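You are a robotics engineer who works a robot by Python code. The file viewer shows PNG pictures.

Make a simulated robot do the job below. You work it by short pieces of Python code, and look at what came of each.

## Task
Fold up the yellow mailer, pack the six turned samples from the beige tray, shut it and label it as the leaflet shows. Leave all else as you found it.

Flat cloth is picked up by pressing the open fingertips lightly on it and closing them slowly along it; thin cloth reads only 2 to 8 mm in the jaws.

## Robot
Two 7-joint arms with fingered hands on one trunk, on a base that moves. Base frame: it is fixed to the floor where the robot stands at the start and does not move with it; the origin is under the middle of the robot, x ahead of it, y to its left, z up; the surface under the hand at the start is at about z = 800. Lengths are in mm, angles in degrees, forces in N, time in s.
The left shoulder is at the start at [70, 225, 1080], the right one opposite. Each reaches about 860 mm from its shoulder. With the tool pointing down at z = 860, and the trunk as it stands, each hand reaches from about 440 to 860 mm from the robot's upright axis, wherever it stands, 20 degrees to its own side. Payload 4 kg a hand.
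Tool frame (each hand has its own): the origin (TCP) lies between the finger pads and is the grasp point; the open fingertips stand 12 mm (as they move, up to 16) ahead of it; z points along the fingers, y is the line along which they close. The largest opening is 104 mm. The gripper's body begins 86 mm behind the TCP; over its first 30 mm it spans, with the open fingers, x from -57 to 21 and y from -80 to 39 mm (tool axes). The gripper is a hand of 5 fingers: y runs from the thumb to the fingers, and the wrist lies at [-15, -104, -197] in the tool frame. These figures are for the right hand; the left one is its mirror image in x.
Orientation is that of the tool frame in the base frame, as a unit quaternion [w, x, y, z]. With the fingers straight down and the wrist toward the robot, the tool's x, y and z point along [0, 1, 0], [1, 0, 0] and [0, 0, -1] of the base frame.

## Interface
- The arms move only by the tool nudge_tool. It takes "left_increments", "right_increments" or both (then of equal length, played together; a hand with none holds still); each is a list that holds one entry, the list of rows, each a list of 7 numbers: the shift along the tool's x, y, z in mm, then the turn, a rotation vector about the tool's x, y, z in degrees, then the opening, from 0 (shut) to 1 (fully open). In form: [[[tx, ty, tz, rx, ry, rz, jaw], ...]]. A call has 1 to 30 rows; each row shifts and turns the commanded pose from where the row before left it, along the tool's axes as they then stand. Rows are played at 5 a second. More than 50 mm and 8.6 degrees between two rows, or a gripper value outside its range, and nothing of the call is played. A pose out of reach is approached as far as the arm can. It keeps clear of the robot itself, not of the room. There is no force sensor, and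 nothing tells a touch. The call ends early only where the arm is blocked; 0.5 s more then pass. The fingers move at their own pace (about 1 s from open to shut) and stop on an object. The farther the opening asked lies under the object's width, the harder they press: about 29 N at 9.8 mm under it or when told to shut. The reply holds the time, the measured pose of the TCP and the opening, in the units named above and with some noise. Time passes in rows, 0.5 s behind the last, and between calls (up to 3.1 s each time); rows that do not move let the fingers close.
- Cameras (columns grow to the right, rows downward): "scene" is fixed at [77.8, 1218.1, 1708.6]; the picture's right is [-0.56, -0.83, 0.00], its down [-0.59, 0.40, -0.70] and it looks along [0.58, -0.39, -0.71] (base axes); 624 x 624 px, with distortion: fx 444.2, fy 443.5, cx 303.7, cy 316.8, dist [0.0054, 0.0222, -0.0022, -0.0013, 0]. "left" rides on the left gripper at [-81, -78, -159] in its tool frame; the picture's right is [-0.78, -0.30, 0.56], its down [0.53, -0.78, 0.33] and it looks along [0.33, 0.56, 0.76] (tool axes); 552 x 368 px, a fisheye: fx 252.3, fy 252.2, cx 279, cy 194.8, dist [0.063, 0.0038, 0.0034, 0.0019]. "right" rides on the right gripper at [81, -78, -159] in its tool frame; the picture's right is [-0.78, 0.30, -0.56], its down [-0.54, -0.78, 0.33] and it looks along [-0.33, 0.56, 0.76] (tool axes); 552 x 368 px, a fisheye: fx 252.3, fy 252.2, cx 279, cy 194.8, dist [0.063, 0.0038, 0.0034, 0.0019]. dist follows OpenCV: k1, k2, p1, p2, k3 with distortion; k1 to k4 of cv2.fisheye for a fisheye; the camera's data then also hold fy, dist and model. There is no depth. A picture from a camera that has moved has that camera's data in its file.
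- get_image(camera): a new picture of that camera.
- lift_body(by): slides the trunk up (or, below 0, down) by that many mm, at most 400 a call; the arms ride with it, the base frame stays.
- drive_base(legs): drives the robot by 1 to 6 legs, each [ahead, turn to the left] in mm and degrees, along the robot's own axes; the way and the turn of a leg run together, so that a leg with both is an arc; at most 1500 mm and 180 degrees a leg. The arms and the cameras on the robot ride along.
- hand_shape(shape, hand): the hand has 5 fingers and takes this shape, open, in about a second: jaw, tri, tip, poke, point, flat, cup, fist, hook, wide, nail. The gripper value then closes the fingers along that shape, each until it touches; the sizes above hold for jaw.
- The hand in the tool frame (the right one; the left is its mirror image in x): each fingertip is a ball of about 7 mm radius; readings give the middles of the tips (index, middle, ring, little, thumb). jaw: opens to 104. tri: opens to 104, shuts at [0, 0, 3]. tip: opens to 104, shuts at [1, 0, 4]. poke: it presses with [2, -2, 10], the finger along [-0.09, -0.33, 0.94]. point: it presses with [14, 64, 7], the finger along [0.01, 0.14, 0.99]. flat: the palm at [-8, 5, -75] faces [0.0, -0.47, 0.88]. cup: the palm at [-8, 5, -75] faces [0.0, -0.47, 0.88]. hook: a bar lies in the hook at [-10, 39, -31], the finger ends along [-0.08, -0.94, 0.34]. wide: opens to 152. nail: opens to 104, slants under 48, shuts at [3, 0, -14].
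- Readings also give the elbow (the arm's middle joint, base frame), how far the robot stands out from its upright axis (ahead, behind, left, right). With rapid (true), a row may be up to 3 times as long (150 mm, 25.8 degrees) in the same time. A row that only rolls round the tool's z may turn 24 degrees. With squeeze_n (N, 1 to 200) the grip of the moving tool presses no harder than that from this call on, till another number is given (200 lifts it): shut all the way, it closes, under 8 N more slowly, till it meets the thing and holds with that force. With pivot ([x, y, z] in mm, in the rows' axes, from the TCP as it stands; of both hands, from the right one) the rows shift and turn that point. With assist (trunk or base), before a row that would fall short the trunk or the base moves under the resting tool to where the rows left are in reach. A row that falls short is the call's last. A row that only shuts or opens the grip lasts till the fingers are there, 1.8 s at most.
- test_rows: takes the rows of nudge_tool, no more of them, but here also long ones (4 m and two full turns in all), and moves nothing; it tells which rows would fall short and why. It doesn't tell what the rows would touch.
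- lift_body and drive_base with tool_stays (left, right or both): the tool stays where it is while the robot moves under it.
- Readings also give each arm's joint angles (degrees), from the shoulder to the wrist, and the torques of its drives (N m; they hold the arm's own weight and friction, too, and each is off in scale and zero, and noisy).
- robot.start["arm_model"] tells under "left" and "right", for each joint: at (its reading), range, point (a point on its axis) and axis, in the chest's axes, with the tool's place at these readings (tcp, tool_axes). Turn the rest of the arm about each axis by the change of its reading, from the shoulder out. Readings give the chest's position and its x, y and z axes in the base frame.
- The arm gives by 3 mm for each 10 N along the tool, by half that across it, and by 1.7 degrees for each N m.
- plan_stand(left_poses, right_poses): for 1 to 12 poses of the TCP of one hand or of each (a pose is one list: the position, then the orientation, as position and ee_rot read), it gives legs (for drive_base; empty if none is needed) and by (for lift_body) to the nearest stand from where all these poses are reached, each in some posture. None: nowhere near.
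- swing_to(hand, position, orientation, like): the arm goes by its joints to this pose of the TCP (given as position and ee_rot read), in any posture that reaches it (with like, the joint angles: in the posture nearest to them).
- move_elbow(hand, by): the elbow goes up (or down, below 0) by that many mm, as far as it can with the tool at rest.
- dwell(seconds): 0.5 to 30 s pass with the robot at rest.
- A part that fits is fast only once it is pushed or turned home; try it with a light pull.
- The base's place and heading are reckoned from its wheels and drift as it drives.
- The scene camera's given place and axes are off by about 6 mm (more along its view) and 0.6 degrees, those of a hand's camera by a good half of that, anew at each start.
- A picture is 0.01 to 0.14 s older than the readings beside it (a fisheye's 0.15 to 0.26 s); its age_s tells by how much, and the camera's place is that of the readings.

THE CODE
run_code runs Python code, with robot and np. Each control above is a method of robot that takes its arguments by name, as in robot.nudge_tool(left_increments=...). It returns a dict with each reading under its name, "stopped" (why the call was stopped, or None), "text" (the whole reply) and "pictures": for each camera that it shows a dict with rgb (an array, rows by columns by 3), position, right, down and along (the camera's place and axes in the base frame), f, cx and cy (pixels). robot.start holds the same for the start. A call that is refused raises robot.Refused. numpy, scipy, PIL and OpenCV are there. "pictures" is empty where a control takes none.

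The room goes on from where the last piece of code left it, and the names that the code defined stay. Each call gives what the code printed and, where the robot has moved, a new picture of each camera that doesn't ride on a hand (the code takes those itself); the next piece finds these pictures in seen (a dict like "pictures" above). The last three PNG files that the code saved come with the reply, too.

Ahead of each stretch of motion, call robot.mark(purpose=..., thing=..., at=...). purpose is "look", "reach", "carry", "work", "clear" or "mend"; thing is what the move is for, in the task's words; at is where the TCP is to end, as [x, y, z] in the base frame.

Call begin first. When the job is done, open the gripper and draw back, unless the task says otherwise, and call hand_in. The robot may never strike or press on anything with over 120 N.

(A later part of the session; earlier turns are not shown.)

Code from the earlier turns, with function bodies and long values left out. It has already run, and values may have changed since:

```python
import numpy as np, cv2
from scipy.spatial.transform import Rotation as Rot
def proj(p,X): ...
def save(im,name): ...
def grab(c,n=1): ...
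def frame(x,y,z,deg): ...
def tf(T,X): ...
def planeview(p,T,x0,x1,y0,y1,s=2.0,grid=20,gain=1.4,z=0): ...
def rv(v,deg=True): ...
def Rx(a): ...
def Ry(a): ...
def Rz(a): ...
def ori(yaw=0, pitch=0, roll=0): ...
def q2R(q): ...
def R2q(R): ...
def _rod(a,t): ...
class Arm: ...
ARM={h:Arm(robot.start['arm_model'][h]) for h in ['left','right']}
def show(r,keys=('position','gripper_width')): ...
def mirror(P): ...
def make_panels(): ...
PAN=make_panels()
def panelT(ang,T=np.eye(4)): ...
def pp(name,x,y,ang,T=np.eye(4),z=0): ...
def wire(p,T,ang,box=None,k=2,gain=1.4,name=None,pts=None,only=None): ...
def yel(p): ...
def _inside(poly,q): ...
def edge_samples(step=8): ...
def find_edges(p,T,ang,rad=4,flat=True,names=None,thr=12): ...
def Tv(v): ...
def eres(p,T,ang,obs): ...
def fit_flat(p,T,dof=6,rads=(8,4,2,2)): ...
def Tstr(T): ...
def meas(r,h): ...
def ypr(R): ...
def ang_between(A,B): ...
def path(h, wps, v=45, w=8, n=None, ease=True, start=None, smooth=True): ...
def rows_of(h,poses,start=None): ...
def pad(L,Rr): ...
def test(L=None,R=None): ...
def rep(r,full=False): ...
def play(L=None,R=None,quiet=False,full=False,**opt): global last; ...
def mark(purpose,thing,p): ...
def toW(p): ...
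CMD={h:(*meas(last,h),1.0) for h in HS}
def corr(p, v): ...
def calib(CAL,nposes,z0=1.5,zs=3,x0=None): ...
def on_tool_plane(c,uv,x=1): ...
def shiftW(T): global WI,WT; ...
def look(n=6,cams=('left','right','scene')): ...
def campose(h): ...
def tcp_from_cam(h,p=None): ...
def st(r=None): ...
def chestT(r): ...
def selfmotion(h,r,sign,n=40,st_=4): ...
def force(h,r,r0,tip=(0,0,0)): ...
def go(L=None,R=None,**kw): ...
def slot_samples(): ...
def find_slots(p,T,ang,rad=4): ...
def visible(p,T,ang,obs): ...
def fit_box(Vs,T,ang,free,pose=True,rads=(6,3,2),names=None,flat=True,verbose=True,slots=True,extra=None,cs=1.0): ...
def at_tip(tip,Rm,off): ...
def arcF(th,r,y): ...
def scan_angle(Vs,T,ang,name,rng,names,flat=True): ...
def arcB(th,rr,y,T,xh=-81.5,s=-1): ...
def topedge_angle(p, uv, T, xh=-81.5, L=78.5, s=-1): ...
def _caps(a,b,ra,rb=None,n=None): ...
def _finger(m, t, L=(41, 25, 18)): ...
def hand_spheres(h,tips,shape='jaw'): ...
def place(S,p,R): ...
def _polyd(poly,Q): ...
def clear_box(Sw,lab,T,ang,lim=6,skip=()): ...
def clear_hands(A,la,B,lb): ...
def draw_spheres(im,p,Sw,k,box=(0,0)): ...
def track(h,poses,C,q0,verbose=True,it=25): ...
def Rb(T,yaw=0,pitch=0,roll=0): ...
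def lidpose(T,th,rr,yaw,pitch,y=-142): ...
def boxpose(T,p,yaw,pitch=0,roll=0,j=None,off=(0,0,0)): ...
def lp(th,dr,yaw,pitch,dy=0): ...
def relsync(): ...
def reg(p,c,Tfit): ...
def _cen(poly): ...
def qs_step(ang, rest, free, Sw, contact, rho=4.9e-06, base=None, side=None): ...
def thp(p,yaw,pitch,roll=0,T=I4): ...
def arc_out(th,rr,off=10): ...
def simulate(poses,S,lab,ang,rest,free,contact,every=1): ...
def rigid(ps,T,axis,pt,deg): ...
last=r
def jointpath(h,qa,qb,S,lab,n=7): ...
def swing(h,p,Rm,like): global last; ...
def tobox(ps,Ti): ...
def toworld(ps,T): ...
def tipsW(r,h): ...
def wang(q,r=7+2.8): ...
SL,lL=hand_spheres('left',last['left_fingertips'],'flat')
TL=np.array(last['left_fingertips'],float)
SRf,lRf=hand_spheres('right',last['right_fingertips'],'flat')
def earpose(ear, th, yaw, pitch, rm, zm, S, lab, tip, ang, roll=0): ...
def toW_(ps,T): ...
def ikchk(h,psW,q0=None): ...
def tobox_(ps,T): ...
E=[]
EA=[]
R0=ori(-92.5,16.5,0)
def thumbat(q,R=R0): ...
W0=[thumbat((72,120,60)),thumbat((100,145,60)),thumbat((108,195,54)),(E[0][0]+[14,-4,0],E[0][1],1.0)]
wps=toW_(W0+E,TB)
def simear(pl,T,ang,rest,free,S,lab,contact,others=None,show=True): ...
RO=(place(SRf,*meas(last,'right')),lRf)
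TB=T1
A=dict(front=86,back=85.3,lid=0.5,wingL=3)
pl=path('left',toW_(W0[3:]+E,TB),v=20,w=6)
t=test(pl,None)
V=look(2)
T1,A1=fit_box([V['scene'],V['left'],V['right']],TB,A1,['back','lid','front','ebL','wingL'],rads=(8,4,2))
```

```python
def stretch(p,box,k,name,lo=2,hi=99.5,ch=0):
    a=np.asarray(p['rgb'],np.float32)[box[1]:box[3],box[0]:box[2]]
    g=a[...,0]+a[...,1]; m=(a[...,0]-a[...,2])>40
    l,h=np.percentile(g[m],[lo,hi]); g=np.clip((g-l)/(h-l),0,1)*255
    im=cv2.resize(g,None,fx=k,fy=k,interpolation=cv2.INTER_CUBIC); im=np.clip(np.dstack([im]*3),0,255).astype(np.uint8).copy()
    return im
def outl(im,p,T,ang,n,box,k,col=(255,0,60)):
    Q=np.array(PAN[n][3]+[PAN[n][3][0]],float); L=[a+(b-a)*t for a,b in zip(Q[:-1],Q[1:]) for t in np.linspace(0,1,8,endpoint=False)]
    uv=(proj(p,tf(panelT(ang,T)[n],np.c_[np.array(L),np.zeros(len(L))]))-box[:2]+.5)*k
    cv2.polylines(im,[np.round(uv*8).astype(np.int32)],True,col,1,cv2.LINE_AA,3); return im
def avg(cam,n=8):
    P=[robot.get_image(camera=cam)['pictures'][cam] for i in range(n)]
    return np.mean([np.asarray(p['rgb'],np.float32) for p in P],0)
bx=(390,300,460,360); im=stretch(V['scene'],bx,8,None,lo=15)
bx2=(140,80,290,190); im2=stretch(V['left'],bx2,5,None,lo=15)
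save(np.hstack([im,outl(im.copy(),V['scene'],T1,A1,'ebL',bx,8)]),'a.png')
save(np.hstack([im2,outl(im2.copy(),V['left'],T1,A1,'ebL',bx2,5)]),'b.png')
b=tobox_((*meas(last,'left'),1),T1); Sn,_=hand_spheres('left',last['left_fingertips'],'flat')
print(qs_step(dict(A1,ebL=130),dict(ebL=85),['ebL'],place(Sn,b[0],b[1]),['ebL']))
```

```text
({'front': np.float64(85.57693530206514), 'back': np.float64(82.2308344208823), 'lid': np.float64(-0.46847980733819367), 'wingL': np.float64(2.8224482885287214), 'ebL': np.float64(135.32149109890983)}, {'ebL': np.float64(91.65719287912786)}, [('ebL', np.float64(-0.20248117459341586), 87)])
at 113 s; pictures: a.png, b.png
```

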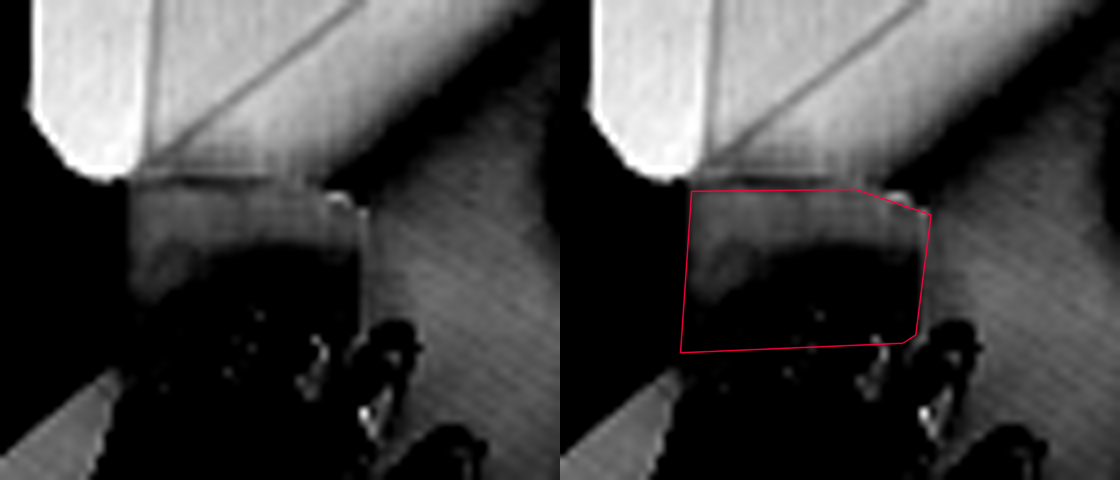

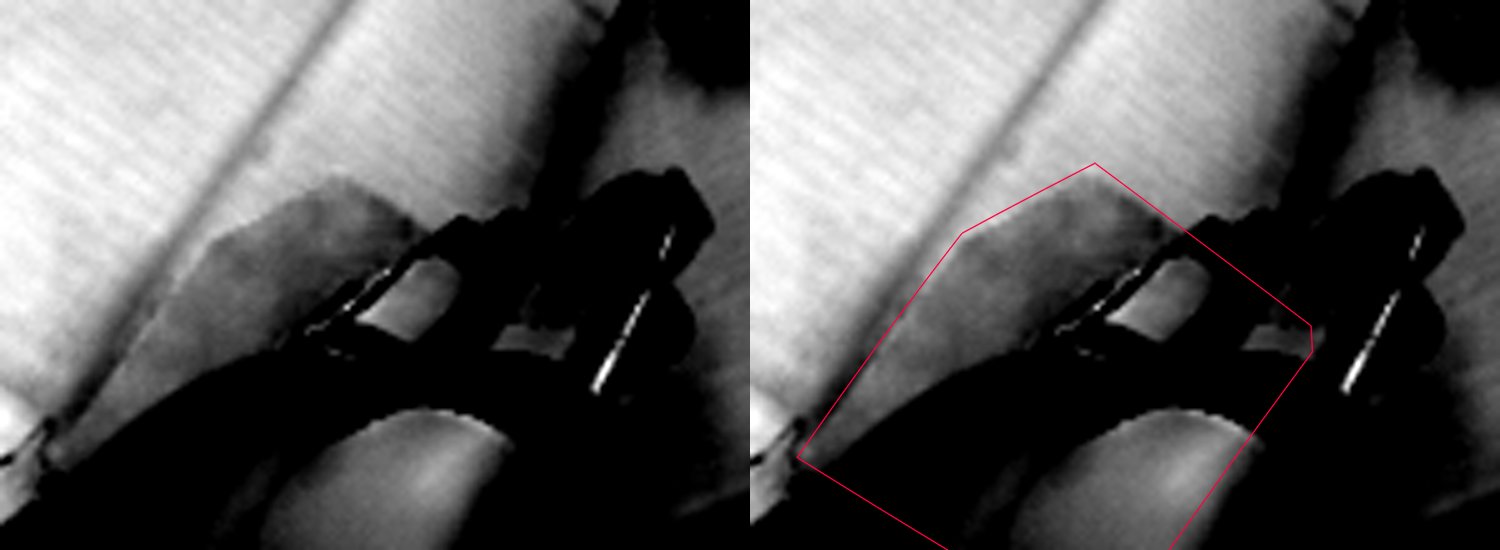

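```python
TB=T1; BI=np.linalg.inv(TB); A=dict(front=85.7,back=85.3,lid=0.5,wingL=3,ebL=90)
F=[]
for th,yaw,rm in [(0,-58,52),(20,-62,52),(40,-68,52),(60,-74,54),(80,-80,56),(100,-87,58),(120,-94,62),(143,-101,68)]:
    ps,c,a=earpose('efL',th,yaw,17,rm,34,SL,lL,TL[1],A); F.append(ps)
    print(th,np.round(ps[0]),c,clear_box(place(SL,ps[0],ps[1]),lL,np.eye(4),a,lim=12,skip=('efL',)))
def midat(q,yaw,pitch=17,tip=None): 
    R=ori(yaw,pitch,0); return (np.array(q,float)-R@(TL[1] if tip is None else tip),R,1.0)
print(np.round(tf(BI,tipsW(last,'left'))))
for f in F: print(np.round(f[0]+f[1]@TL[1]))
W1=[midat((18,125,36),-68),midat((-15,195,36),-66),midat((-65,224,36),-62),midat((-108,218,35),-59),midat((-120,192,34),-58)]
pl=path('left',toW_(W1+F,TB),v=24,w=6); print(len(pl))
RO=(place(SRf,*meas(last,'right')),lRf)
simear(pl,TB,dict(A,ebL=135),dict(front=86,ebL=90),['front','efL','ebL'],SL,lL,['front','efL','ebL'],RO)
for x in ikchk('left',pl[::3]): print(x)
test(pl,None);
```

```text
0 [-167.  253.  -16.] ('ring', 71, 37) {}
20 [-137.  260.  -16.] ('ring', 74, 35) {}
40 [-106.  258.  -16.] ('ring', 75, 33) {}
60 [-80. 250. -16.] ('middle', 54, 31) {}
80 [-59. 238. -16.] ('middle', 56, 30) {}
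100 [-42. 221. -16.] ('middle', 58, 30) {'ring-ebL': 7}
120 [-31. 200. -16.] ('middle', 62, 30) {'little-ebL': -1, 'ring-ebL': 4}
143 [-23. 178. -16.] ('index', 43, 30) {'little-ebL': -5, 'ring-ebL': 2}
[[  8.  90.  39.]
 [ 33.  86.  38.]
 [ 51. 104.  39.]
 [ 63. 135.  45.]
 [-33. 120.  48.]]
[-107.  178.   34.]
[-82. 181.  34.]
[-59. 174.  34.]
[-42. 162.  34.]
[-31. 146.  34.]
[-25. 126.  34.]
[-26. 104.  34.]
[-30.  82.  34.]
22
0 [-12. 178. -15.] {'front': 86, 'efL': 0, 'ebL': 132} [('ebL', 'middle')] {} (114, 'index', 'middle')
1 [-20. 194. -14.] {'front': 86, 'efL': 0, 'ebL': 115} [('ebL', 'middle')] {} (129, 'index', 'middle')
2 [-31. 215. -14.] {'front': 86, 'efL': 0, 'ebL': 94} [('ebL', 'middle')] {} (149, 'middle', 'middle')
3 [-41. 238. -14.] {'front': 86, 'efL': 0, 'ebL': 90} [] {} (171, 'middle', 'middle')
4 [-51. 261. -14.] {'front': 86, 'efL': 0, 'ebL': 90} [] {} (194, 'middle', 'middle')
5 [-64. 277. -14.] {'front': 86, 'efL': 0, 'ebL': 90} [] {} (211, 'middle', 'middle')
6 [-83. 290. -14.] {'front': 86, 'efL': 0, 'ebL': 90} [] {} (226, 'middle', 'middle')
7 [-106.  300.  -14.] {'front': 86, 'efL': 0, 'ebL': 90} [] {} (240, 'middle', 'middle')
8 [-130.  303.  -14.] {'front': 86, 'efL': 0, 'ebL': 90} [] {} (249, 'middle', 'middle')
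9 [-156.  299.  -14.] {'front': 86, 'efL': 0, 'ebL': 90} [] {} (254, 'middle', 'middle')
10 [-172.  288.  -15.] {'front': 86, 'efL': 0, 'ebL': 90} [] {} (249, 'middle', 'index')
11 [-180.  265.  -16.] {'front': 86, 'efL': 0, 'ebL': 90} [] {} (231, 'middle', 'index')
12 [-161.  254.  -16.] {'front': 87, 'efL': 4, 'ebL': 90} [('efL', 'ring')] {} (213, 'middle', 'index')
13 [-138.  260.  -16.] {'front': 88, 'efL': 19, 'ebL': 90} [('efL', 'ring')] {} (210, 'middle', 'middle')
14 [-114.  258.  -16.] {'front': 89, 'efL': 34, 'ebL': 90} [('efL', 'ring')] {} (200, 'middle', 'middle')
15 [-91. 254. -16.] {'front': 89, 'efL': 49, 'ebL': 90} [('efL', 'middle')] {} (188, 'middle', 'middle')
16 [-69. 245. -16.] {'front': 88, 'efL': 69, 'ebL': 90} [('efL', 'middle')] {} (173, 'middle', 'middle')
17 [-51. 231. -16.] {'front': 86, 'efL': 88, 'ebL': 90} [('efL', 'middle')] {} (156, 'middle', 'middle')
18 [-39. 216. -16.] {'front': 85, 'efL': 104, 'ebL': 90} [('efL', 'middle')] {} (139, 'middle', 'middle')
19 [-30. 198. -16.] {'front': 83, 'efL': 121, 'ebL': 93} [('efL', 'middle'), ('ebL', 'little')] {} (121, 'middle', 'middle')
20 [-25. 185. -16.] {'front': 81, 'efL': 134, 'ebL': 108} [('efL', 'index'), ('ebL', 'little')] {} (108, 'middle', 'middle')
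21 [-23. 178. -16.] {'front': 80, 'efL': 140, 'ebL': 115} [('efL', 'index'), ('ebL', 'little')] {} (102, 'middle', 'middle')
([2, 52, -22, 124, 74, -48, -32], np.float64(0.0))
([-15, 67, -12, 127, 88, -35, -41], np.float64(0.0))
([-36, 42, 21, 130, 87, -60, -54], np.float64(0.0))
([-43, 15, 36, 139, 83, -78, -63], np.float64(0.0))
([-44, 13, 27, 143, 73, -74, -59], np.float64(8.0))
([-28, 36, 15, 131, 83, -69, -55], np.float64(0.0))
([-1, 50, -12, 117, 94, -68, -60], np.float64(0.0))
([18, 48, -30, 109, 99, -71, -66], np.float64(0.0))
left hand would fall short: row 12 (row 12: joint 4 at its end (1 is at the shoulder); short by 7.0 mm and 0.0 degrees; another posture of the arm reaches the last pose; with assist the robot looks for a place from which the rows are in reach)
left fingertips at the last pose, as now bent (base frame): [[457.0, 508.0, 839.0], [478.0, 497.0, 837.0], [502.0, 506.0, 839.0], [524.0, 529.0, 845.0], [430.0, 553.0, 849.0]]
at 113 s; pictures: scene
```

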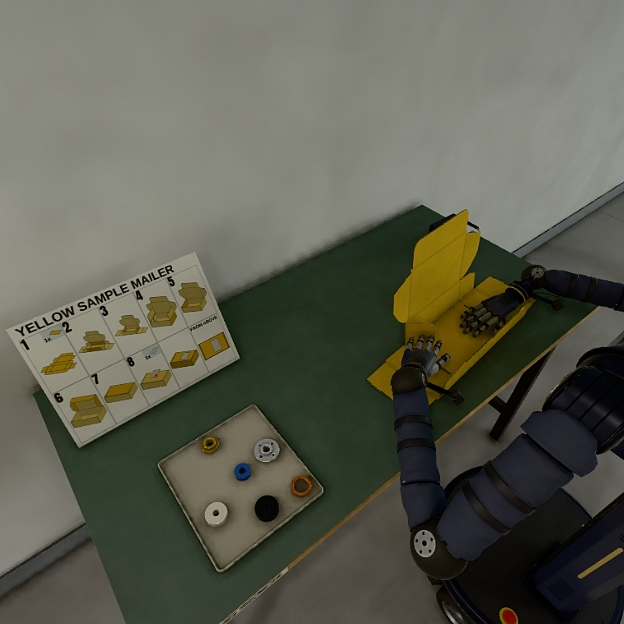

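```python
res=[]
for yaw in (-80,-90,-100):
  for pitch in (10,0,-10,-20):
    for roll in (0,):
      for rm in (52,60):
        for zm in (36,46):
            o=earpose('efL',143,yaw,pitch,rm,zm,SL,lL,TL[1],A,roll)
            if o is None: continue
            ps,c,a=o; cb=clear_box(place(SL,ps[0],ps[1]),lL,np.eye(4),a,lim=25)
            cb2={k:v for k,v in cb.items() if not(k.endswith('efL') and k.split('-')[0] in('index','middle','ring'))}
            res.append((min(cb2.values(),default=25),yaw,pitch,roll,rm,zm,c,{k:v for k,v in cb2.items() if v<14}))
for x in sorted(res,key=lambda x:-x[0])[:14]: print(x)
```

```text
(11, -100, -20, 0, 52, 46, ('index', 28, 50), {'thumb-front': 11, 'little-ebL': 11, 'thumb-efL': 12})
(9, -100, 0, 0, 60, 46, ('index', 35, 46), {'little-ebL': 9, 'thumb-efL': 12})
(9, -100, -10, 0, 60, 46, ('index', 36, 48), {'thumb-front': 10, 'little-ebL': 12, 'thumb-efL': 9})
(9, -100, -20, 0, 60, 46, ('index', 36, 50), {'thumb-front': 9, 'thumb-efL': 10})
(8, -100, 0, 0, 60, 36, ('index', 35, 36), {'little-ebL': 8, 'ring-ebL': 10, 'thumb-efL': 12})
(7, -100, -10, 0, 60, 36, ('index', 36, 38), {'thumb-front': 10, 'little-ebL': 12, 'thumb-efL': 7})
(6, -100, -10, 0, 52, 36, ('index', 28, 38), {'little-ebL': 6, 'thumb-efL': 12})
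(6, -100, -10, 0, 52, 46, ('index', 28, 48), {'little-ebL': 6})
(6, -100, -20, 0, 52, 36, ('index', 28, 40), {'thumb-front': 8, 'little-ebL': 10, 'thumb-efL': 6})
(5, -80, 10, 0, 52, 46, ('index', 31, 44), {'thumb-front': 11, 'little-ebL': 5, 'thumb-efL': 11})
(5, -90, -20, 0, 60, 46, ('index', 38, 50), {'thumb-front': 5, 'little-ebL': 7, 'thumb-efL': 8})
(5, -100, 10, 0, 60, 46, ('index', 35, 44), {'little-ebL': 5, 'ring-ebL': 11})
(4, -80, 10, 0, 52, 36, ('index', 31, 34), {'thumb-front': 11, 'little-ebL': 4, 'thumb-efL': 11})
(3, -80, 0, 0, 52, 46, ('index', 31, 46), {'thumb-front': 7, 'little-ebL': 3, 'thumb-efL': 7})
at 113 s; pictures: none, as the robot has not moved
```

```python
F=[]
for th,yaw,pitch,rm in [(0,-72,17,52),(20,-73,17,50),(40,-76,16,52),(60,-80,14,54),(80,-84,11,56),(100,-89,8,58),(120,-94,4,60),(145,-99,0,63)]:
    ps,c,a=earpose('efL',th,yaw,pitch,rm,33,SL,lL,TL[1],A); F.append(ps)
    print(th,np.round(ps[0]),c,clear_box(place(SL,ps[0],ps[1]),lL,np.eye(4),a,lim=12,skip=('efL',)))
W1=[midat((18,125,36),-70),midat((-15,195,36),-72),midat((-65,226,36),-74),midat((-112,220,35),-74),midat((-123,194,34),-73)]
pl=path('left',toW_(W1+F,TB),v=24,w=6); print(len(pl))
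simear(pl,TB,dict(A,ebL=135),dict(front=86,ebL=90),['front','efL','ebL'],SL,lL,['front','efL','ebL'],RO)
for x in ikchk('left',pl[::3]): print(x)
t=test(pl,None);
```

```text
0 [-152.  266.  -17.] ('ring', 68, 36) {}
20 [-126.  269.  -17.] ('ring', 70, 34) {}
40 [-96. 266. -15.] ('ring', 75, 32) {}
60 [-71. 256. -12.] ('middle', 54, 30) {}
80 [-53. 244.  -7.] ('middle', 56, 29) {}
100 [-39. 228.  -1.] ('middle', 58, 29) {'ring-ebL': 6}
120 [-32. 210.   6.] ('middle', 60, 29) {'little-ebL': -4, 'ring-ebL': 6}
145 [-28. 192.  13.] ('index', 39, 33) {'thumb-front': 11, 'little-ebL': 9, 'ring-ebL': 9}
21
0 [-11. 179. -15.] {'front': 86, 'efL': 0, 'ebL': 132} [('ebL', 'middle')] {} (114, 'index', 'middle')
1 [-19. 195. -14.] {'front': 86, 'efL': 0, 'ebL': 115} [('ebL', 'middle')] {} (129, 'index', 'middle')
2 [-28. 217. -14.] {'front': 86, 'efL': 0, 'ebL': 95} [('ebL', 'middle')] {} (149, 'middle', 'middle')
3 [-36. 240. -14.] {'front': 86, 'efL': 0, 'ebL': 90} [] {} (171, 'middle', 'middle')
4 [-44. 263. -14.] {'front': 86, 'efL': 0, 'ebL': 90} [] {} (192, 'middle', 'middle')
5 [-55. 282. -14.] {'front': 86, 'efL': 0, 'ebL': 90} [] {} (211, 'middle', 'middle')
6 [-72. 299. -14.] {'front': 86, 'efL': 0, 'ebL': 90} [] {} (229, 'middle', 'middle')
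7 [-93. 312. -14.] {'front': 86, 'efL': 0, 'ebL': 90} [] {} (244, 'middle', 'middle')
8 [-117.  315.  -14.] {'front': 86, 'efL': 0, 'ebL': 90} [] {} (252, 'middle', 'middle')
9 [-142.  311.  -15.] {'front': 86, 'efL': 0, 'ebL': 90} [] {} (257, 'middle', 'index')
10 [-157.  298.  -15.] {'front': 86, 'efL': 0, 'ebL': 90} [] {} (249, 'middle', 'index')
11 [-160.  274.  -16.] {'front': 86, 'efL': 0, 'ebL': 90} [] {} (227, 'middle', 'index')
12 [-140.  267.  -17.] {'front': 87, 'efL': 8, 'ebL': 90} [('efL', 'ring')] {} (214, 'middle', 'index')
13 [-116.  268.  -17.] {'front': 87, 'efL': 10, 'ebL': 90} [('efL', 'ring')] {} (207, 'middle', 'middle')
14 [-92. 266. -15.] {'front': 87, 'efL': 10, 'ebL': 90} [('efL', 'middle')] {} (197, 'middle', 'middle')
15 [-71. 256. -12.] {'front': 95, 'efL': 13, 'ebL': 90} [('efL', 'index')] {} (181, 'middle', 'middle')
16 [-52. 243.  -6.] {'front': 95, 'efL': 13, 'ebL': 90} [('efL', 'index')] {} (162, 'middle', 'middle')
17 [-38. 227.  -1.] {'front': 90, 'efL': 19, 'ebL': 90} [('efL', 'thumb')] {} (142, 'middle', 'middle')
18 [-32. 210.   6.] {'front': 92, 'efL': 27, 'ebL': 93} [('efL', 'thumb'), ('ebL', 'little')] {} (123, 'middle', 'middle')
19 [-29. 197.  11.] {'front': 94, 'efL': 33, 'ebL': 107} [('efL', 'thumb'), ('ebL', 'little')] {} (111, 'middle', 'middle')
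20 [-28. 192.  13.] {'front': 95, 'efL': 37, 'ebL': 112} [('efL', 'thumb'), ('ebL', 'little')] {} (105, 'middle', 'middle')
([2, 52, -22, 123, 75, -48, -33], np.float64(0.0))
([-13, 65, -11, 124, 92, -41, -48], np.float64(0.0))
([-31, 50, 17, 124, 97, -62, -62], np.float64(0.0))
([-39, 30, 32, 131, 92, -80, -68], np.float64(0.0))
([-38, 29, 24, 136, 85, -75, -62], np.float64(0.0))
([-19, 49, 5, 126, 89, -67, -56], np.float64(0.0))
([21, 57, -32, 120, 89, -70, -47], np.float64(0.0))
every row is in reach
left fingertips at the last pose, as now bent (base frame): [[453.0, 509.0, 841.0], [475.0, 499.0, 836.0], [498.0, 508.0, 840.0], [520.0, 529.0, 853.0], [425.0, 547.0, 863.0]]
at 113 s; pictures: scene
```

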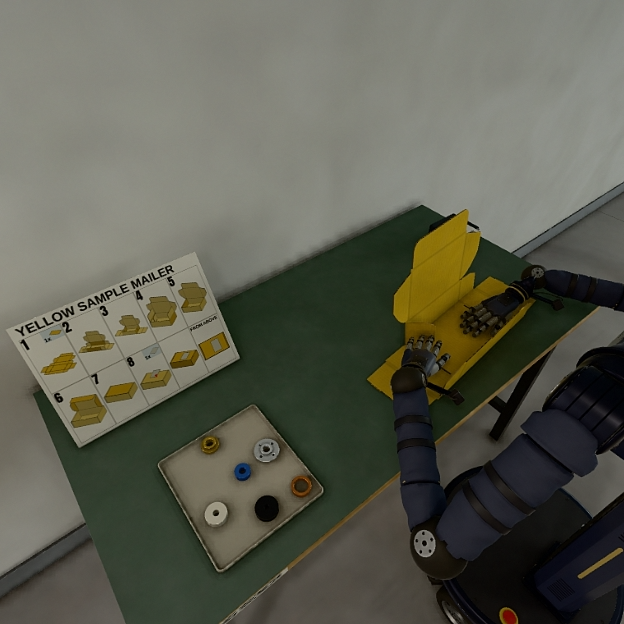

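```python
from scipy.spatial.transform import Slerp
def simear(pl,T,ang,rest,free,S,lab,contact,others=None,show=True,h='left',sub=3,start=None):
    ang=dict(ang); rest=dict(rest); prev=start or CMD[h]
    for i,p in enumerate(pl):
        sl=Slerp([0,1],Rot.from_matrix([prev[1],p[1]]))
        for t in np.arange(1,sub+1)/sub:
            q=(prev[0]+(p[0]-prev[0])*t,sl(t).as_matrix(),1)
            b=tobox_(q,T); Sw=place(S,b[0],b[1])
            ang,rest,pen=qs_step(ang,rest,free,Sw,contact)
        prev=p
        if show: print(i,np.round(b[0]),{k:round(ang[k]) for k in free},[(n,str(lab[j])) for n,d,j in pen if d<0.3],clear_box(Sw,lab,np.eye(4),ang,lim=6,skip=contact),clear_hands(place(S,p[0],p[1]),lab,*others) if others else '')
    return ang,rest
F=[]
for th,yaw,pitch,rm in [(0,-72,17,48),(20,-73,17,44),(40,-76,16,44),(60,-80,14,49),(80,-84,11,53),(100,-89,8,55),(120,-94,4,56),(145,-99,0,62)]:
    ps,c,a=earpose('efL',th,yaw,pitch,rm,33,SL,lL,TL[1],A); F.append(ps)
    print(th,np.round(ps[0]),c,clear_box(place(SL,ps[0],ps[1]),lL,np.eye(4),a,lim=12,skip=('efL',)))
W1=[midat((18,125,36),-70),midat((-15,195,36),-72),midat((-65,226,36),-74),midat((-114,219,35),-74),midat((-126,190,34),-73)]
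pl=path('left',toW_(W1+F,TB),v=23,w=6); print(len(pl))
print(simear(pl,TB,dict(A,ebL=135),dict(front=86,ebL=90),['front','efL','ebL'],SL,lL,['front','efL','ebL'],RO))
t=test(pl,None);
```

```text
0 [-152.  262.  -17.] ('ring', 64, 36) {}
20 [-128.  263.  -17.] ('ring', 64, 34) {}
40 [-101.  260.  -15.] ('ring', 67, 32) {}
60 [-75. 254. -12.] ('middle', 49, 30) {}
80 [-56. 244.  -7.] ('middle', 53, 29) {}
100 [-42. 228.  -1.] ('middle', 55, 29) {'ring-ebL': 9}
120 [-35. 212.   6.] ('middle', 56, 29) {'little-ebL': -2, 'ring-ebL': 9}
145 [-29. 192.  13.] ('index', 38, 33) {'thumb-front': 11, 'little-ebL': 8, 'ring-ebL': 10}
22
0 [-11. 178. -15.] {'front': 86, 'efL': 0, 'ebL': 132} [('ebL', 'middle')] {} (114, 'index', 'middle')
1 [-18. 194. -14.] {'front': 86, 'efL': 0, 'ebL': 117} [('ebL', 'middle')] {} (128, 'index', 'middle')
2 [-27. 214. -14.] {'front': 86, 'efL': 0, 'ebL': 97} [('ebL', 'middle')] {} (147, 'middle', 'middle')
3 [-35. 236. -14.] {'front': 86, 'efL': 0, 'ebL': 94} [] {} (167, 'middle', 'middle')
4 [-42. 258. -14.] {'front': 86, 'efL': 0, 'ebL': 94} [] {} (188, 'middle', 'middle')
5 [-52. 278. -14.] {'front': 86, 'efL': 0, 'ebL': 94} [] {} (206, 'middle', 'middle')
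6 [-66. 294. -14.] {'front': 86, 'efL': 0, 'ebL': 94} [] {} (223, 'middle', 'middle')
7 [-85. 309. -14.] {'front': 86, 'efL': 0, 'ebL': 94} [] {} (239, 'middle', 'middle')
8 [-106.  315.  -14.] {'front': 86, 'efL': 0, 'ebL': 94} [] {} (249, 'middle', 'middle')
9 [-131.  314.  -14.] {'front': 86, 'efL': 0, 'ebL': 94} [] {} (255, 'middle', 'middle')
10 [-151.  308.  -15.] {'front': 86, 'efL': 0, 'ebL': 94} [] {} (256, 'middle', 'index')
11 [-162.  289.  -16.] {'front': 86, 'efL': 0, 'ebL': 94} [] {} (242, 'middle', 'index')
12 [-160.  267.  -17.] {'front': 86, 'efL': 0, 'ebL': 94} [] {} (221, 'middle', 'index')
13 [-140.  262.  -17.] {'front': 87, 'efL': 9, 'ebL': 94} [('efL', 'ring')] {} (210, 'middle', 'index')
14 [-117.  262.  -16.] {'front': 89, 'efL': 27, 'ebL': 94} [('efL', 'ring')] {} (201, 'middle', 'middle')
15 [-95. 259. -15.] {'front': 89, 'efL': 44, 'ebL': 94} [('efL', 'ring')] {} (191, 'middle', 'middle')
16 [-73. 253. -12.] {'front': 89, 'efL': 61, 'ebL': 94} [('efL', 'middle')] {} (178, 'middle', 'middle')
17 [-54. 243.  -6.] {'front': 87, 'efL': 81, 'ebL': 94} [('efL', 'middle')] {} (162, 'middle', 'middle')
18 [-41. 227.  -1.] {'front': 85, 'efL': 101, 'ebL': 94} [('efL', 'middle')] {} (143, 'middle', 'middle')
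19 [-35. 212.   6.] {'front': 83, 'efL': 119, 'ebL': 94} [('efL', 'middle')] {} (126, 'middle', 'middle')
20 [-31. 199.  11.] {'front': 79, 'efL': 133, 'ebL': 105} [('efL', 'index'), ('ebL', 'little')] {} (112, 'middle', 'middle')
21 [-29. 192.  13.] {'front': 79, 'efL': 140, 'ebL': 112} [('efL', 'index'), ('ebL', 'little')] {} (106, 'middle', 'middle')
({'front': np.float64(78.91468593917457), 'back': 85.3, 'lid': 0.5, 'wingL': 3, 'ebL': np.float64(111.51156659502351), 'efL': np.float64(140.16533020346213)}, {'front': 86, 'ebL': np.float64(93.70247058704288), 'efL': np.float64(95.5322641627697)})
every row is in reach
left fingertips at the last pose, as now bent (base frame): [[453.0, 510.0, 841.0], [475.0, 500.0, 836.0], [498.0, 509.0, 840.0], [520.0, 530.0, 853.0], [424.0, 548.0, 863.0]]
at 113 s; pictures: scene
```

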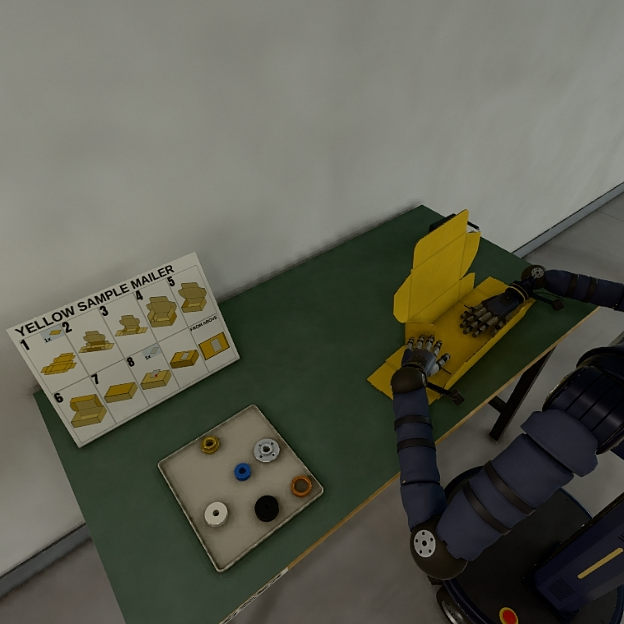

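```python
pl=path('left',toW_(W1,TB),v=28,w=6); print(len(pl))
mark('reach','yellow mailer: front left ear',pl[-1][0])
r=play(pl,None)
V=look(2)
A1=dict(A); A1.update(ebL=90)
T1,A1=fit_box([V['scene'],V['left'],V['right']],TB,A1,['back','lid','front','wingL','efL'],rads=(6,3,2))
bx=(385,305,475,415); im=stretch(V['scene'],bx,7,None,lo=5)
save(np.hstack([im,outl(im.copy(),V['scene'],T1,A1,'ebL',bx,7)]),'a.png')
wire(V['left'],T1,A1,name='c.png');
```

```text
12
t=116.5 stopped=None
 l p=[-245.   224.   -13.2] dev=[ 0.1 -0.6  1.2] ypr=[-67.9  17.3   0.1] dang=0.3 w=0.0 el=[-591.  444.  160.] q=[-52.  40.  26. 137.  92. -60. -66.]
 r p=[ -72.5 -149.9  -56.9] dev=[ 1.7  2.7 17.3] ypr=[86.  26.3 -0.9] dang=4.4 w=96.1 el=[-354. -458.   94.] q=[ 13.  45. -29.  99. 106. -62. -78.]
([-55.1, -37.6, 1.5], [5.2, 0.0, 0.0]) {'front': 85.7, 'back': 81.0, 'lid': 0.1, 'wingL': 3.1, 'ebL': 90.0, 'efL': -0.2} [224, 138, 84] 0.22 [[-0.0, 0.0, 0.1], [-1.2, -0.4, -1.6], [0.5, -1.3, -1.6]]
at 116 s; pictures: scene, a.png, c.png
```

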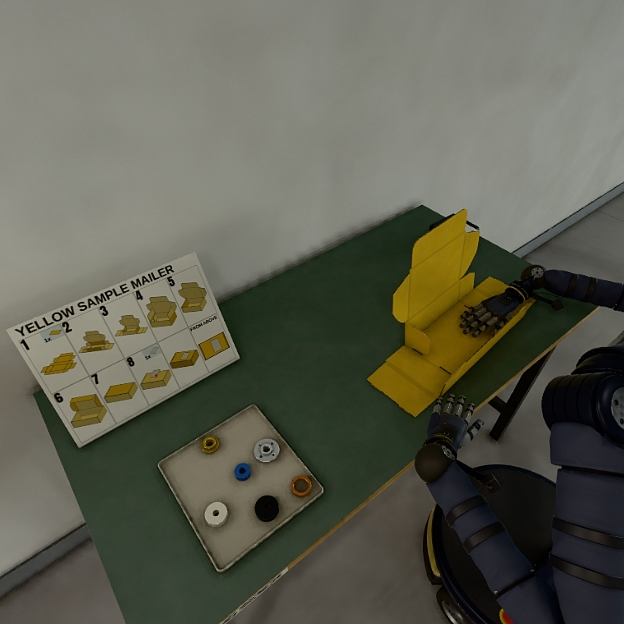

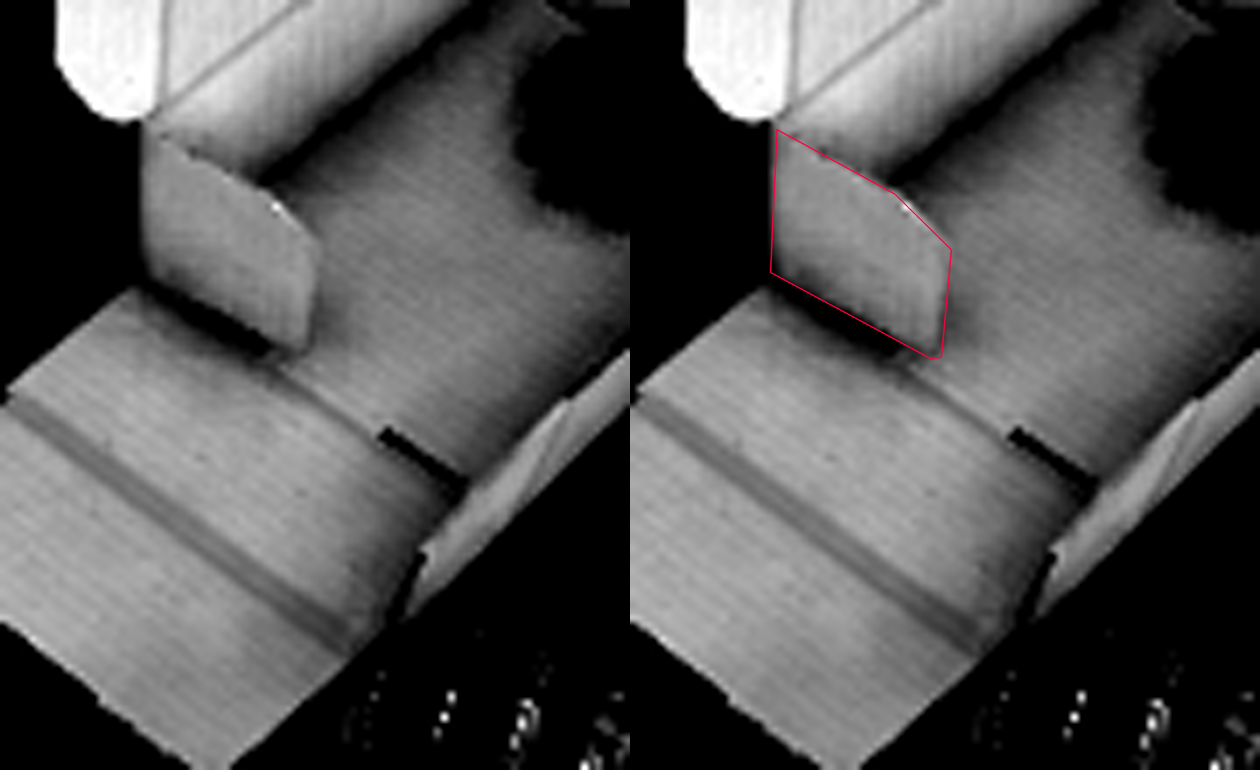

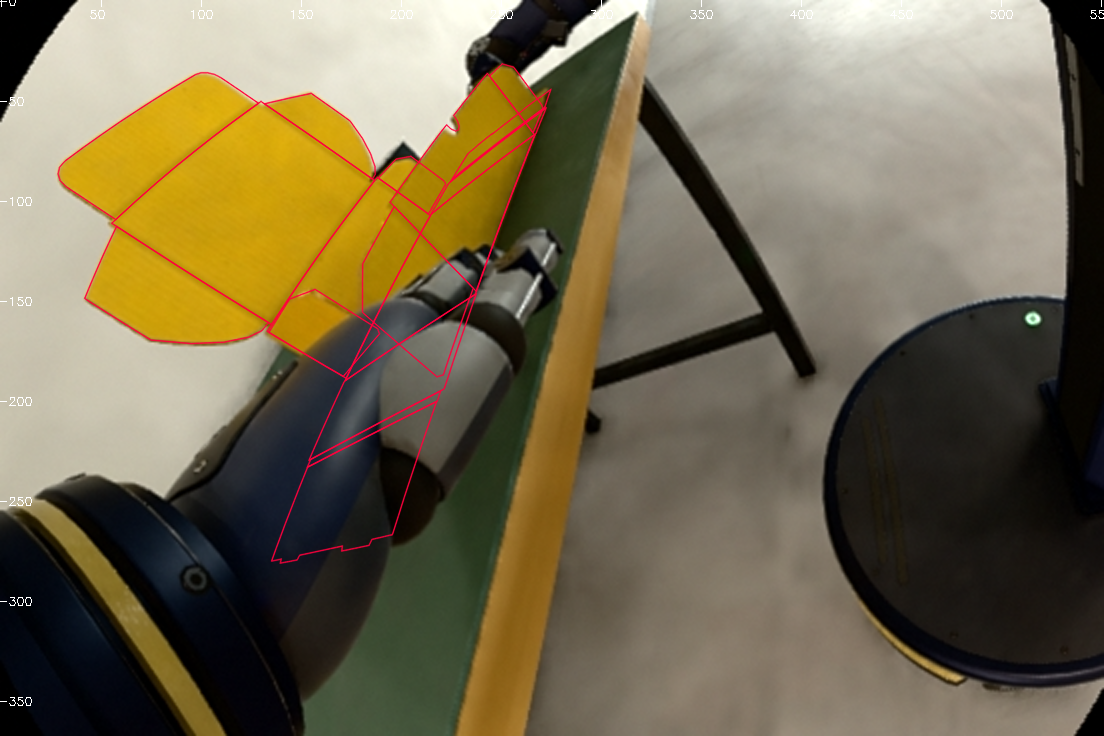

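```python
TB=T1; BI=np.linalg.inv(TB); A=dict(front=85.7,back=81,lid=0,wingL=3,ebL=90)
pl=path('left',toW_(F,TB),v=20,w=6); print(len(pl))
t=test(pl,None)
if 'every row is in reach' in t['text']:
    mark('work','yellow mailer: front left ear',pl[-1][0])
    r=play(pl,None)
V=look(2)
A1=dict(A); A1.update(front=81,efL=137)
T1,A1=fit_box([V['scene'],V['left'],V['right']],TB,A1,['back','lid','front','wingL'],rads=(6,3,2))
bx=(385,305,495,415); im=stretch(V['scene'],bx,6,None,lo=5)
save(np.hstack([im,outl(im.copy(),V['scene'],T1,A1,'efL',bx,6)]),'a.png')
wire(V['left'],T1,A1,name='c.png');
b=tobox_((*meas(last,'left'),1),T1); Sn,_=hand_spheres('left',last['left_fingertips'],'flat')
print(qs_step(dict(A1,efL=135),dict(efL=85),['efL'],place(Sn,b[0],b[1]),['efL']))
```

```text
12
every row is in reach
left fingertips at the last pose, as now bent (base frame): [[453.0, 509.0, 841.0], [476.0, 499.0, 836.0], [498.0, 508.0, 840.0], [520.0, 529.0, 853.0], [424.0, 548.0, 863.0]]
t=119.3 stopped=None
 l p=[-101.   151.5   15.5] dev=[0.1 0.1 0.8] ypr=[-93.8   0.1   0.1] dang=0.2 w=95.9 el=[-299.  442.  109.] q=[ 22.  44. -27. 120.  81. -86. -46.]
 r p=[ -72.3 -149.6  -57. ] dev=[ 1.9  3.  17.2] ypr=[86.  26.3 -0.9] dang=4.4 w=96.1 el=[-354. -458.   94.] q=[ 12.  45. -29.  99. 106. -62. -78.]
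([-55.6, -37.7, 1.5], [5.05, 0.0, 0.0]) {'front': 78.5, 'back': 81.8, 'lid': -1.0, 'wingL': 2.7, 'ebL': 90.0, 'efL': 137.0} [142, 130, 66] 0.21 [[0.0, 0.0, 0.0], [-0.5, 0.0, -0.9], [1.0, -1.0, -0.5]]
({'front': np.float64(78.48782509594648), 'back': np.float64(81.81120432190137), 'lid': np.float64(-1.033387297789897), 'wingL': np.float64(2.657896345119188), 'ebL': 90, 'efL': np.float64(140.4657855108967)}, {'efL': np.float64(95.77262840871735)}, [('efL', np.float64(-0.4124373850118861), 52)])
at 119 s; pictures: scene, a.png, c.png
```

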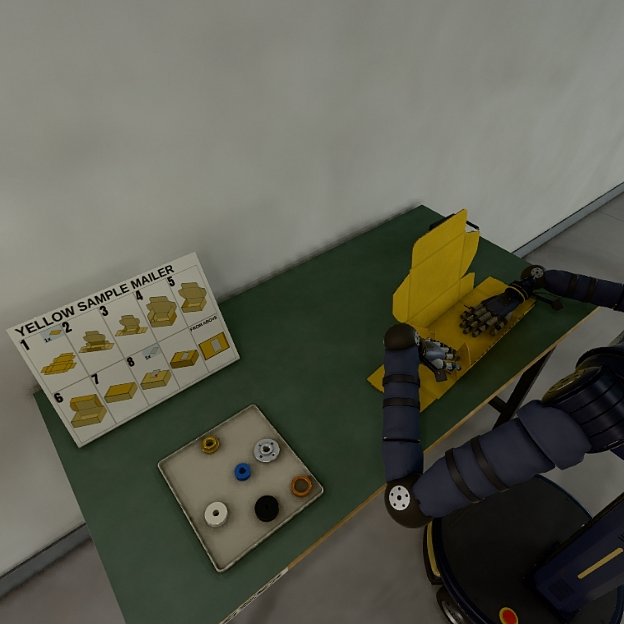

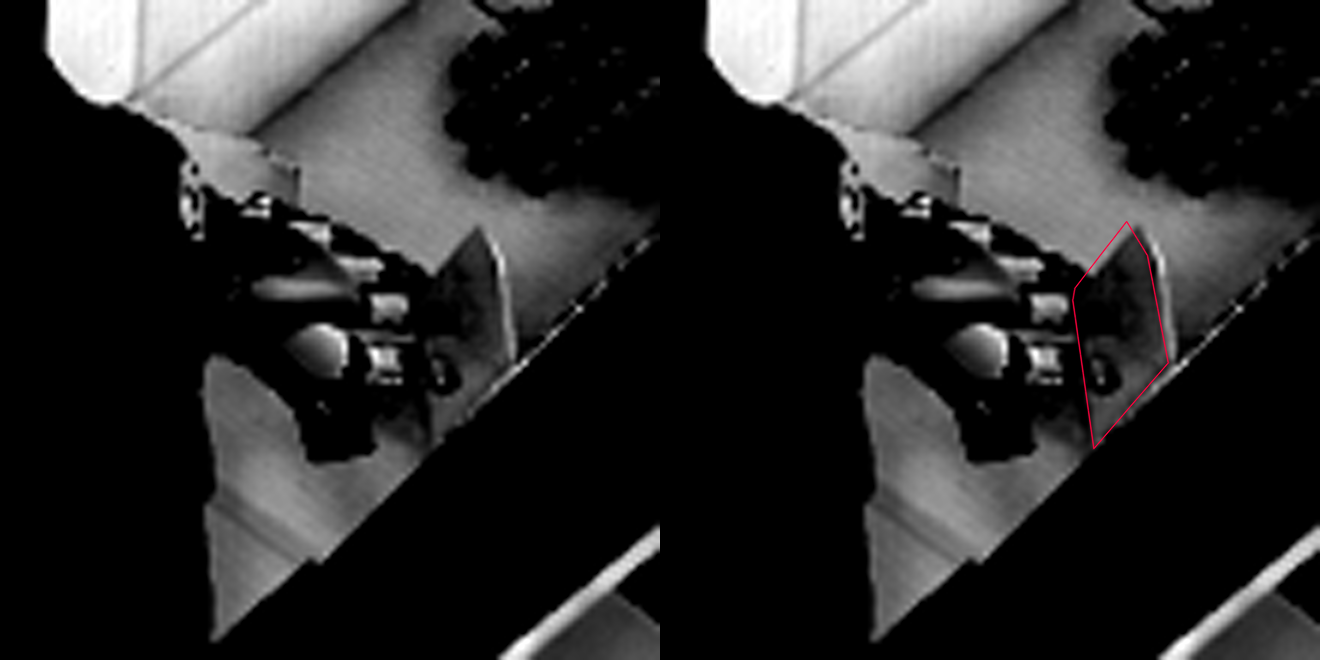

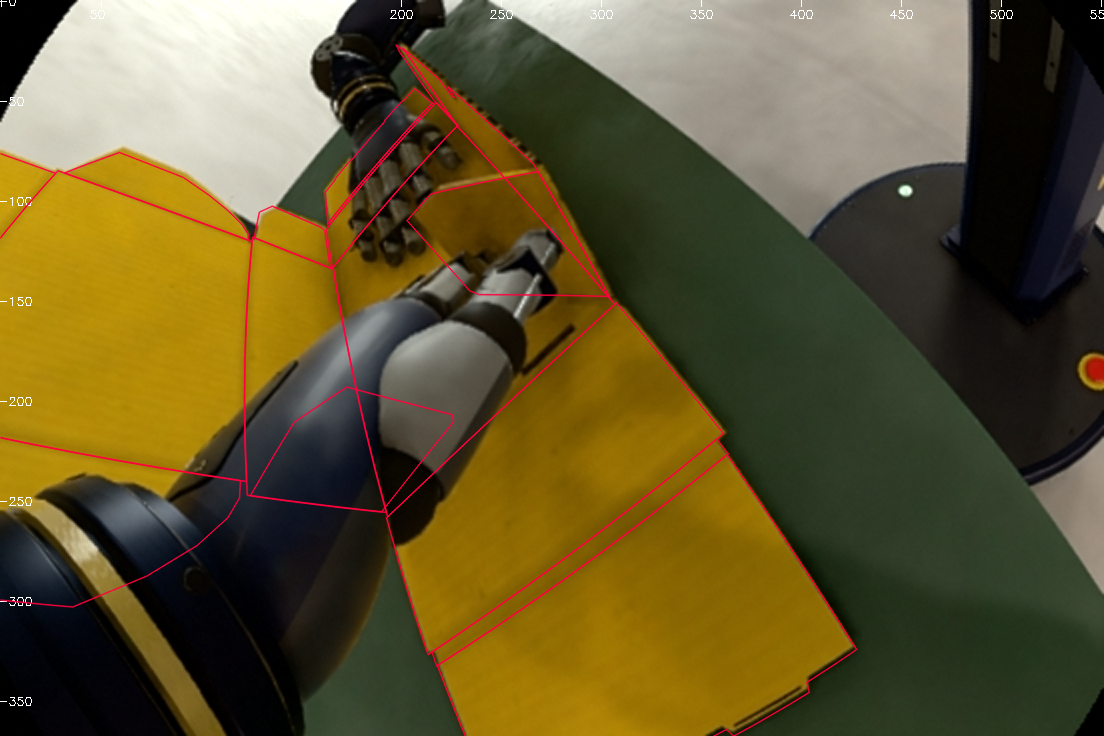

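```python
TB=T1; BI=np.linalg.inv(TB); A=dict(front=85,back=81,lid=0,wingL=3,ebL=90,efL=95)
def bp(p,yaw,pitch,jaw=1.0,roll=0,T=None):
    T=TB if T is None else T
    return (tf(T,np.array(p,float)),T[:3,:3]@ori(yaw,pitch,roll),jaw)
wps=[bp((-27,232,22),-97,2),bp((-42,235,70),-86,3),bp((-72,160,112),-50,4),bp((-88,30,118),-6,4)]
pl=path('left',wps,v=40,w=8); print(len(pl))
simear(pl,TB,dict(A,efL=140,ebL=110),dict(front=86,ebL=90,efL=95),['efL','ebL'],SL,lL,['efL','ebL'],RO)
pd=path('left',[bp((-85,15,50),0,4)],start=pl[-1],v=25)
for x in ikchk('left',(pl+pd)[::3]+[pd[-1]]): print(x)
t=test(pl+pd,None);
```

```text
15
0 [-27. 210.  14.] {'efL': 122, 'ebL': 98} [('efL', 'middle'), ('ebL', 'little')] {} (123, 'middle', 'middle')
1 [-27. 232.  22.] {'efL': 100, 'ebL': 90} [('efL', 'middle')] {} (146, 'middle', 'middle')
2 [-37. 234.  57.] {'efL': 95, 'ebL': 90} [] {} (161, 'middle', 'middle')
3 [-46. 234.  78.] {'efL': 95, 'ebL': 90} [] {} (173, 'middle', 'middle')
4 [-53. 223.  91.] {'efL': 95, 'ebL': 90} [] {} (175, 'middle', 'middle')
5 [-60. 206. 100.] {'efL': 95, 'ebL': 90} [] {} (172, 'middle', 'middle')
6 [-67. 185. 107.] {'efL': 95, 'ebL': 90} [] {} (168, 'middle', 'middle')
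7 [-71. 165. 111.] {'efL': 95, 'ebL': 90} [] {} (162, 'index', 'middle')
8 [-74. 146. 113.] {'efL': 95, 'ebL': 90} [] {} (155, 'index', 'middle')
9 [-77. 126. 115.] {'efL': 95, 'ebL': 90} [] {} (150, 'index', 'middle')
10 [-80. 104. 116.] {'efL': 95, 'ebL': 90} [] {} (145, 'index', 'middle')
11 [-83.  81. 117.] {'efL': 95, 'ebL': 90} [] {} (140, 'index', 'middle')
12 [-85.  58. 118.] {'efL': 95, 'ebL': 90} [] {} (136, 'index', 'middle')
13 [-87.  39. 118.] {'efL': 95, 'ebL': 90} [] {} (133, 'index', 'middle')
14 [-88.  30. 118.] {'efL': 95, 'ebL': 90} [] {} (132, 'index', 'middle')
([29, 57, -39, 119, 90, -73, -48], np.float64(0.0))
([26, 72, -32, 132, 94, -62, -30], np.float64(0.0))
([36, 68, -39, 143, 68, -64, 17], np.float64(44.3))
([64, 51, -71, 143, 43, -86, 64], np.float64(117.4))
([103, 18, -105, 143, 53, -95, 121], np.float64(14.4))
([108, 6, -108, 137, 61, -94, 135], np.float64(0.0))
([96, 2, -112, 131, 52, -101, 138], np.float64(0.0))
([94, 2, -112, 131, 51, -102, 138], np.float64(0.0))
left hand would fall short: row 7, 8, 9, 10, 11, 12, 13, 14, 15, 17 (row 7: joint 4 at its end (1 is at the shoulder); short by 14.0 mm and 5.0 degrees; another posture of the arm reaches the last pose; with assist the robot looks for a place from which the rows are in reach)
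left fingertips at the last pose, as now bent (base frame): [[531.0, 425.0, 883.0], [538.0, 449.0, 880.0], [525.0, 469.0, 884.0], [500.0, 487.0, 894.0], [496.0, 390.0, 904.0]]
at 119 s; pictures: scene
```

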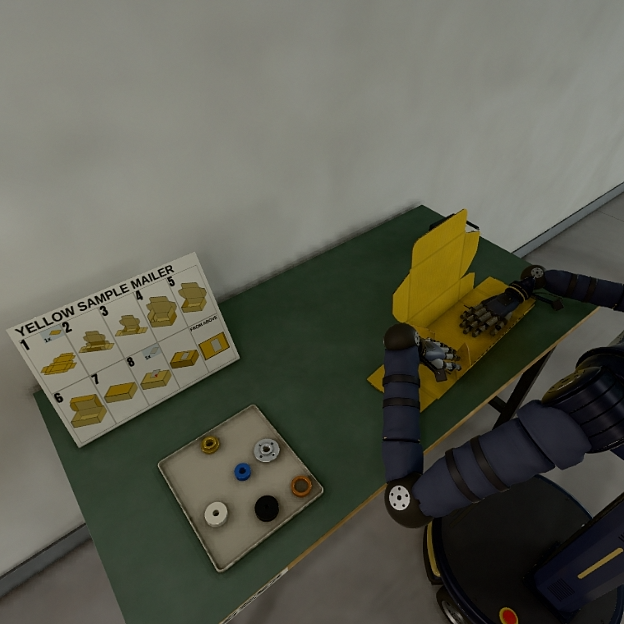

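```python
_,_,P,_=ARM['left'].fk(np.array(last['left_joint angles']),True); print(np.round(P), np.linalg.norm(P[3]-P[1]),np.linalg.norm(P[5]-P[3]))
def mir(ps): 
    M=np.diag([1,-1,1.]); return (M@ps[0],M@ps[1]@np.diag([-1,1,1.]),ps[2])
def ikseq(h,psW,dx=0,dz=0,q0=None,dy=0,it=25):
    C=chestT(last).copy(); C[:3,3]+=[dx,dy,dz]; C=np.linalg.inv(C); q=np.array(q0 if q0 is not None else last[h+'_joint angles']); Q=[];Ee=[];EL=[]
    for p,R,j in psW:
        q,e,el=ARM[h].ik(tf(C,p),C[:3,:3]@R,q,it=it); Q.append(q); Ee.append(e); EL.append(tf(np.linalg.inv(C),el))
    Q=np.array(Q); m=np.minimum(Q-ARM[h].rng[:,0],ARM[h].rng[:,1]-Q).min(0)
    return np.round(m).astype(int),round(max(Ee),1),np.round(Q[-1]).astype(int),np.round(EL[-1])
seqL=[CMD['left']]+pl+pd
Eb=toW_([mir(x) for x in E],TB); Fb=toW_([mir(x) for x in F],TB)
seqR=[CMD['right']]+path('right',[bp((0,-310,0),85,17)]+Eb+[bp((-60,-300,-14),72,17),bp((-160,-290,-14),72,17)]+Fb+[bp((-55,-420,-50),90,22),bp((-20,-200,100),90,17),bp((-10,-150,150),90,5),bp((-10,-125,25),90,0)],v=45)
for dx,dz in [(0,0),(0,100),(0,170),(-60,0),(-60,100),(-120,0),(-120,100),(-100,170)]:
    print(dx,dz,'L',*ikseq('left',seqL,dx,dz)); print('      R',*ikseq('right',seqR,dx,dz))
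    print('      gold',np.round(np.linalg.norm(np.array([72.7,661,16])+ori(35,0,0)@[15,-104,-197]-(np.array([-416+dx,225,330+dz])))))
```

```text
[[  70.  155.    0.]
 [  70.  225.    0.]
 [  97.  294.  -66.]
 [ 178.  448. -219.]
 [ 260.  395. -193.]
 [ 405.  262. -116.]
 [ 403.  229. -160.]] 330.61415428108586 310.67093878236636
0 0 L [61 25 35  1 67 14 34] 116.8 [  94    2 -112  131   51 -101  138] [-84. 207. 347.]
      R [36 60 84 30 42 12 55] 0.0 [ 53  53 -63 108  97 -69 -51] [-250. -485.  211.]
      gold 566.0
0 100 L [ 57  14  83   1  77   6 111] 35.6 [ -9  -5 -51 122 -42 -91  42] [-453.  176.  104.]
      R [  1   1 101   1  56   1   1] 1978.1 [ 169  -22  -26    3   86 -112 -171] [-380.  -97.  730.]
      gold 595.0
0 170 L [ 57  23  95   7  81  26 102] 0.0 [ -8   1 -52 112 -39 -83  54] [-447.  212.  170.]
      R [  1   1 113   1  56   1   1] 2057.8 [ 169  -22  -14    3   90 -114 -171] [-382. -100.  802.]
      gold 624.0
-60 0 L [67 32 39  2 66 17 48] 0.0 [  90    9 -108  123   46  -98  124] [-145.  250.  326.]
      R [ 1  1 92  1 52  1  1] 1897.9 [ 169  -22  -24    3   98 -109 -171] [-441.  -98.  631.]
      gold 610.0
-60 100 L [91 38 53  8 75  6 72] 0.0 [  51   15  -92  115   10 -104   98] [-222.  282.  224.]
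      R [  1   1 107   1  59   1   1] 2004.5 [ 169  -22  -18    3   91 -114 -171] [-441.  -99.  731.]
      gold 636.0
-120 0 L [74 37 44 14 66 21 61] 0.0 [  86   14 -103  115   42  -94  111] [-209.  274.  303.]
      R [ 1  1 87  1 52  1  1] 1951.5 [ 169  -22  -30    3   85 -104 -171] [-500.  -96.  630.]
      gold 656.0
-120 100 L [101  38  56  18  73  16  77] 0.0 [ 55  15 -89 107  14 -96  94] [-269.  285.  242.]
      R [  1   1 113   1  52   1   1] 2053.6 [ 169  -22   -5    3   94 -107 -171] [-502. -103.  733.]
      gold 681.0
-100 170 L [78 26 93 22 78 22 95] 0.0 [ 12   3 -52 101 -23 -84  58] [-435.  223.  178.]
      R [68 38 89  1 61  8 32] 156.1 [ 45  30 -57  64  90 -69 -81] [-309. -381.  297.]
      gold 692.0
at 119 s; pictures: none, as the robot has not moved
```

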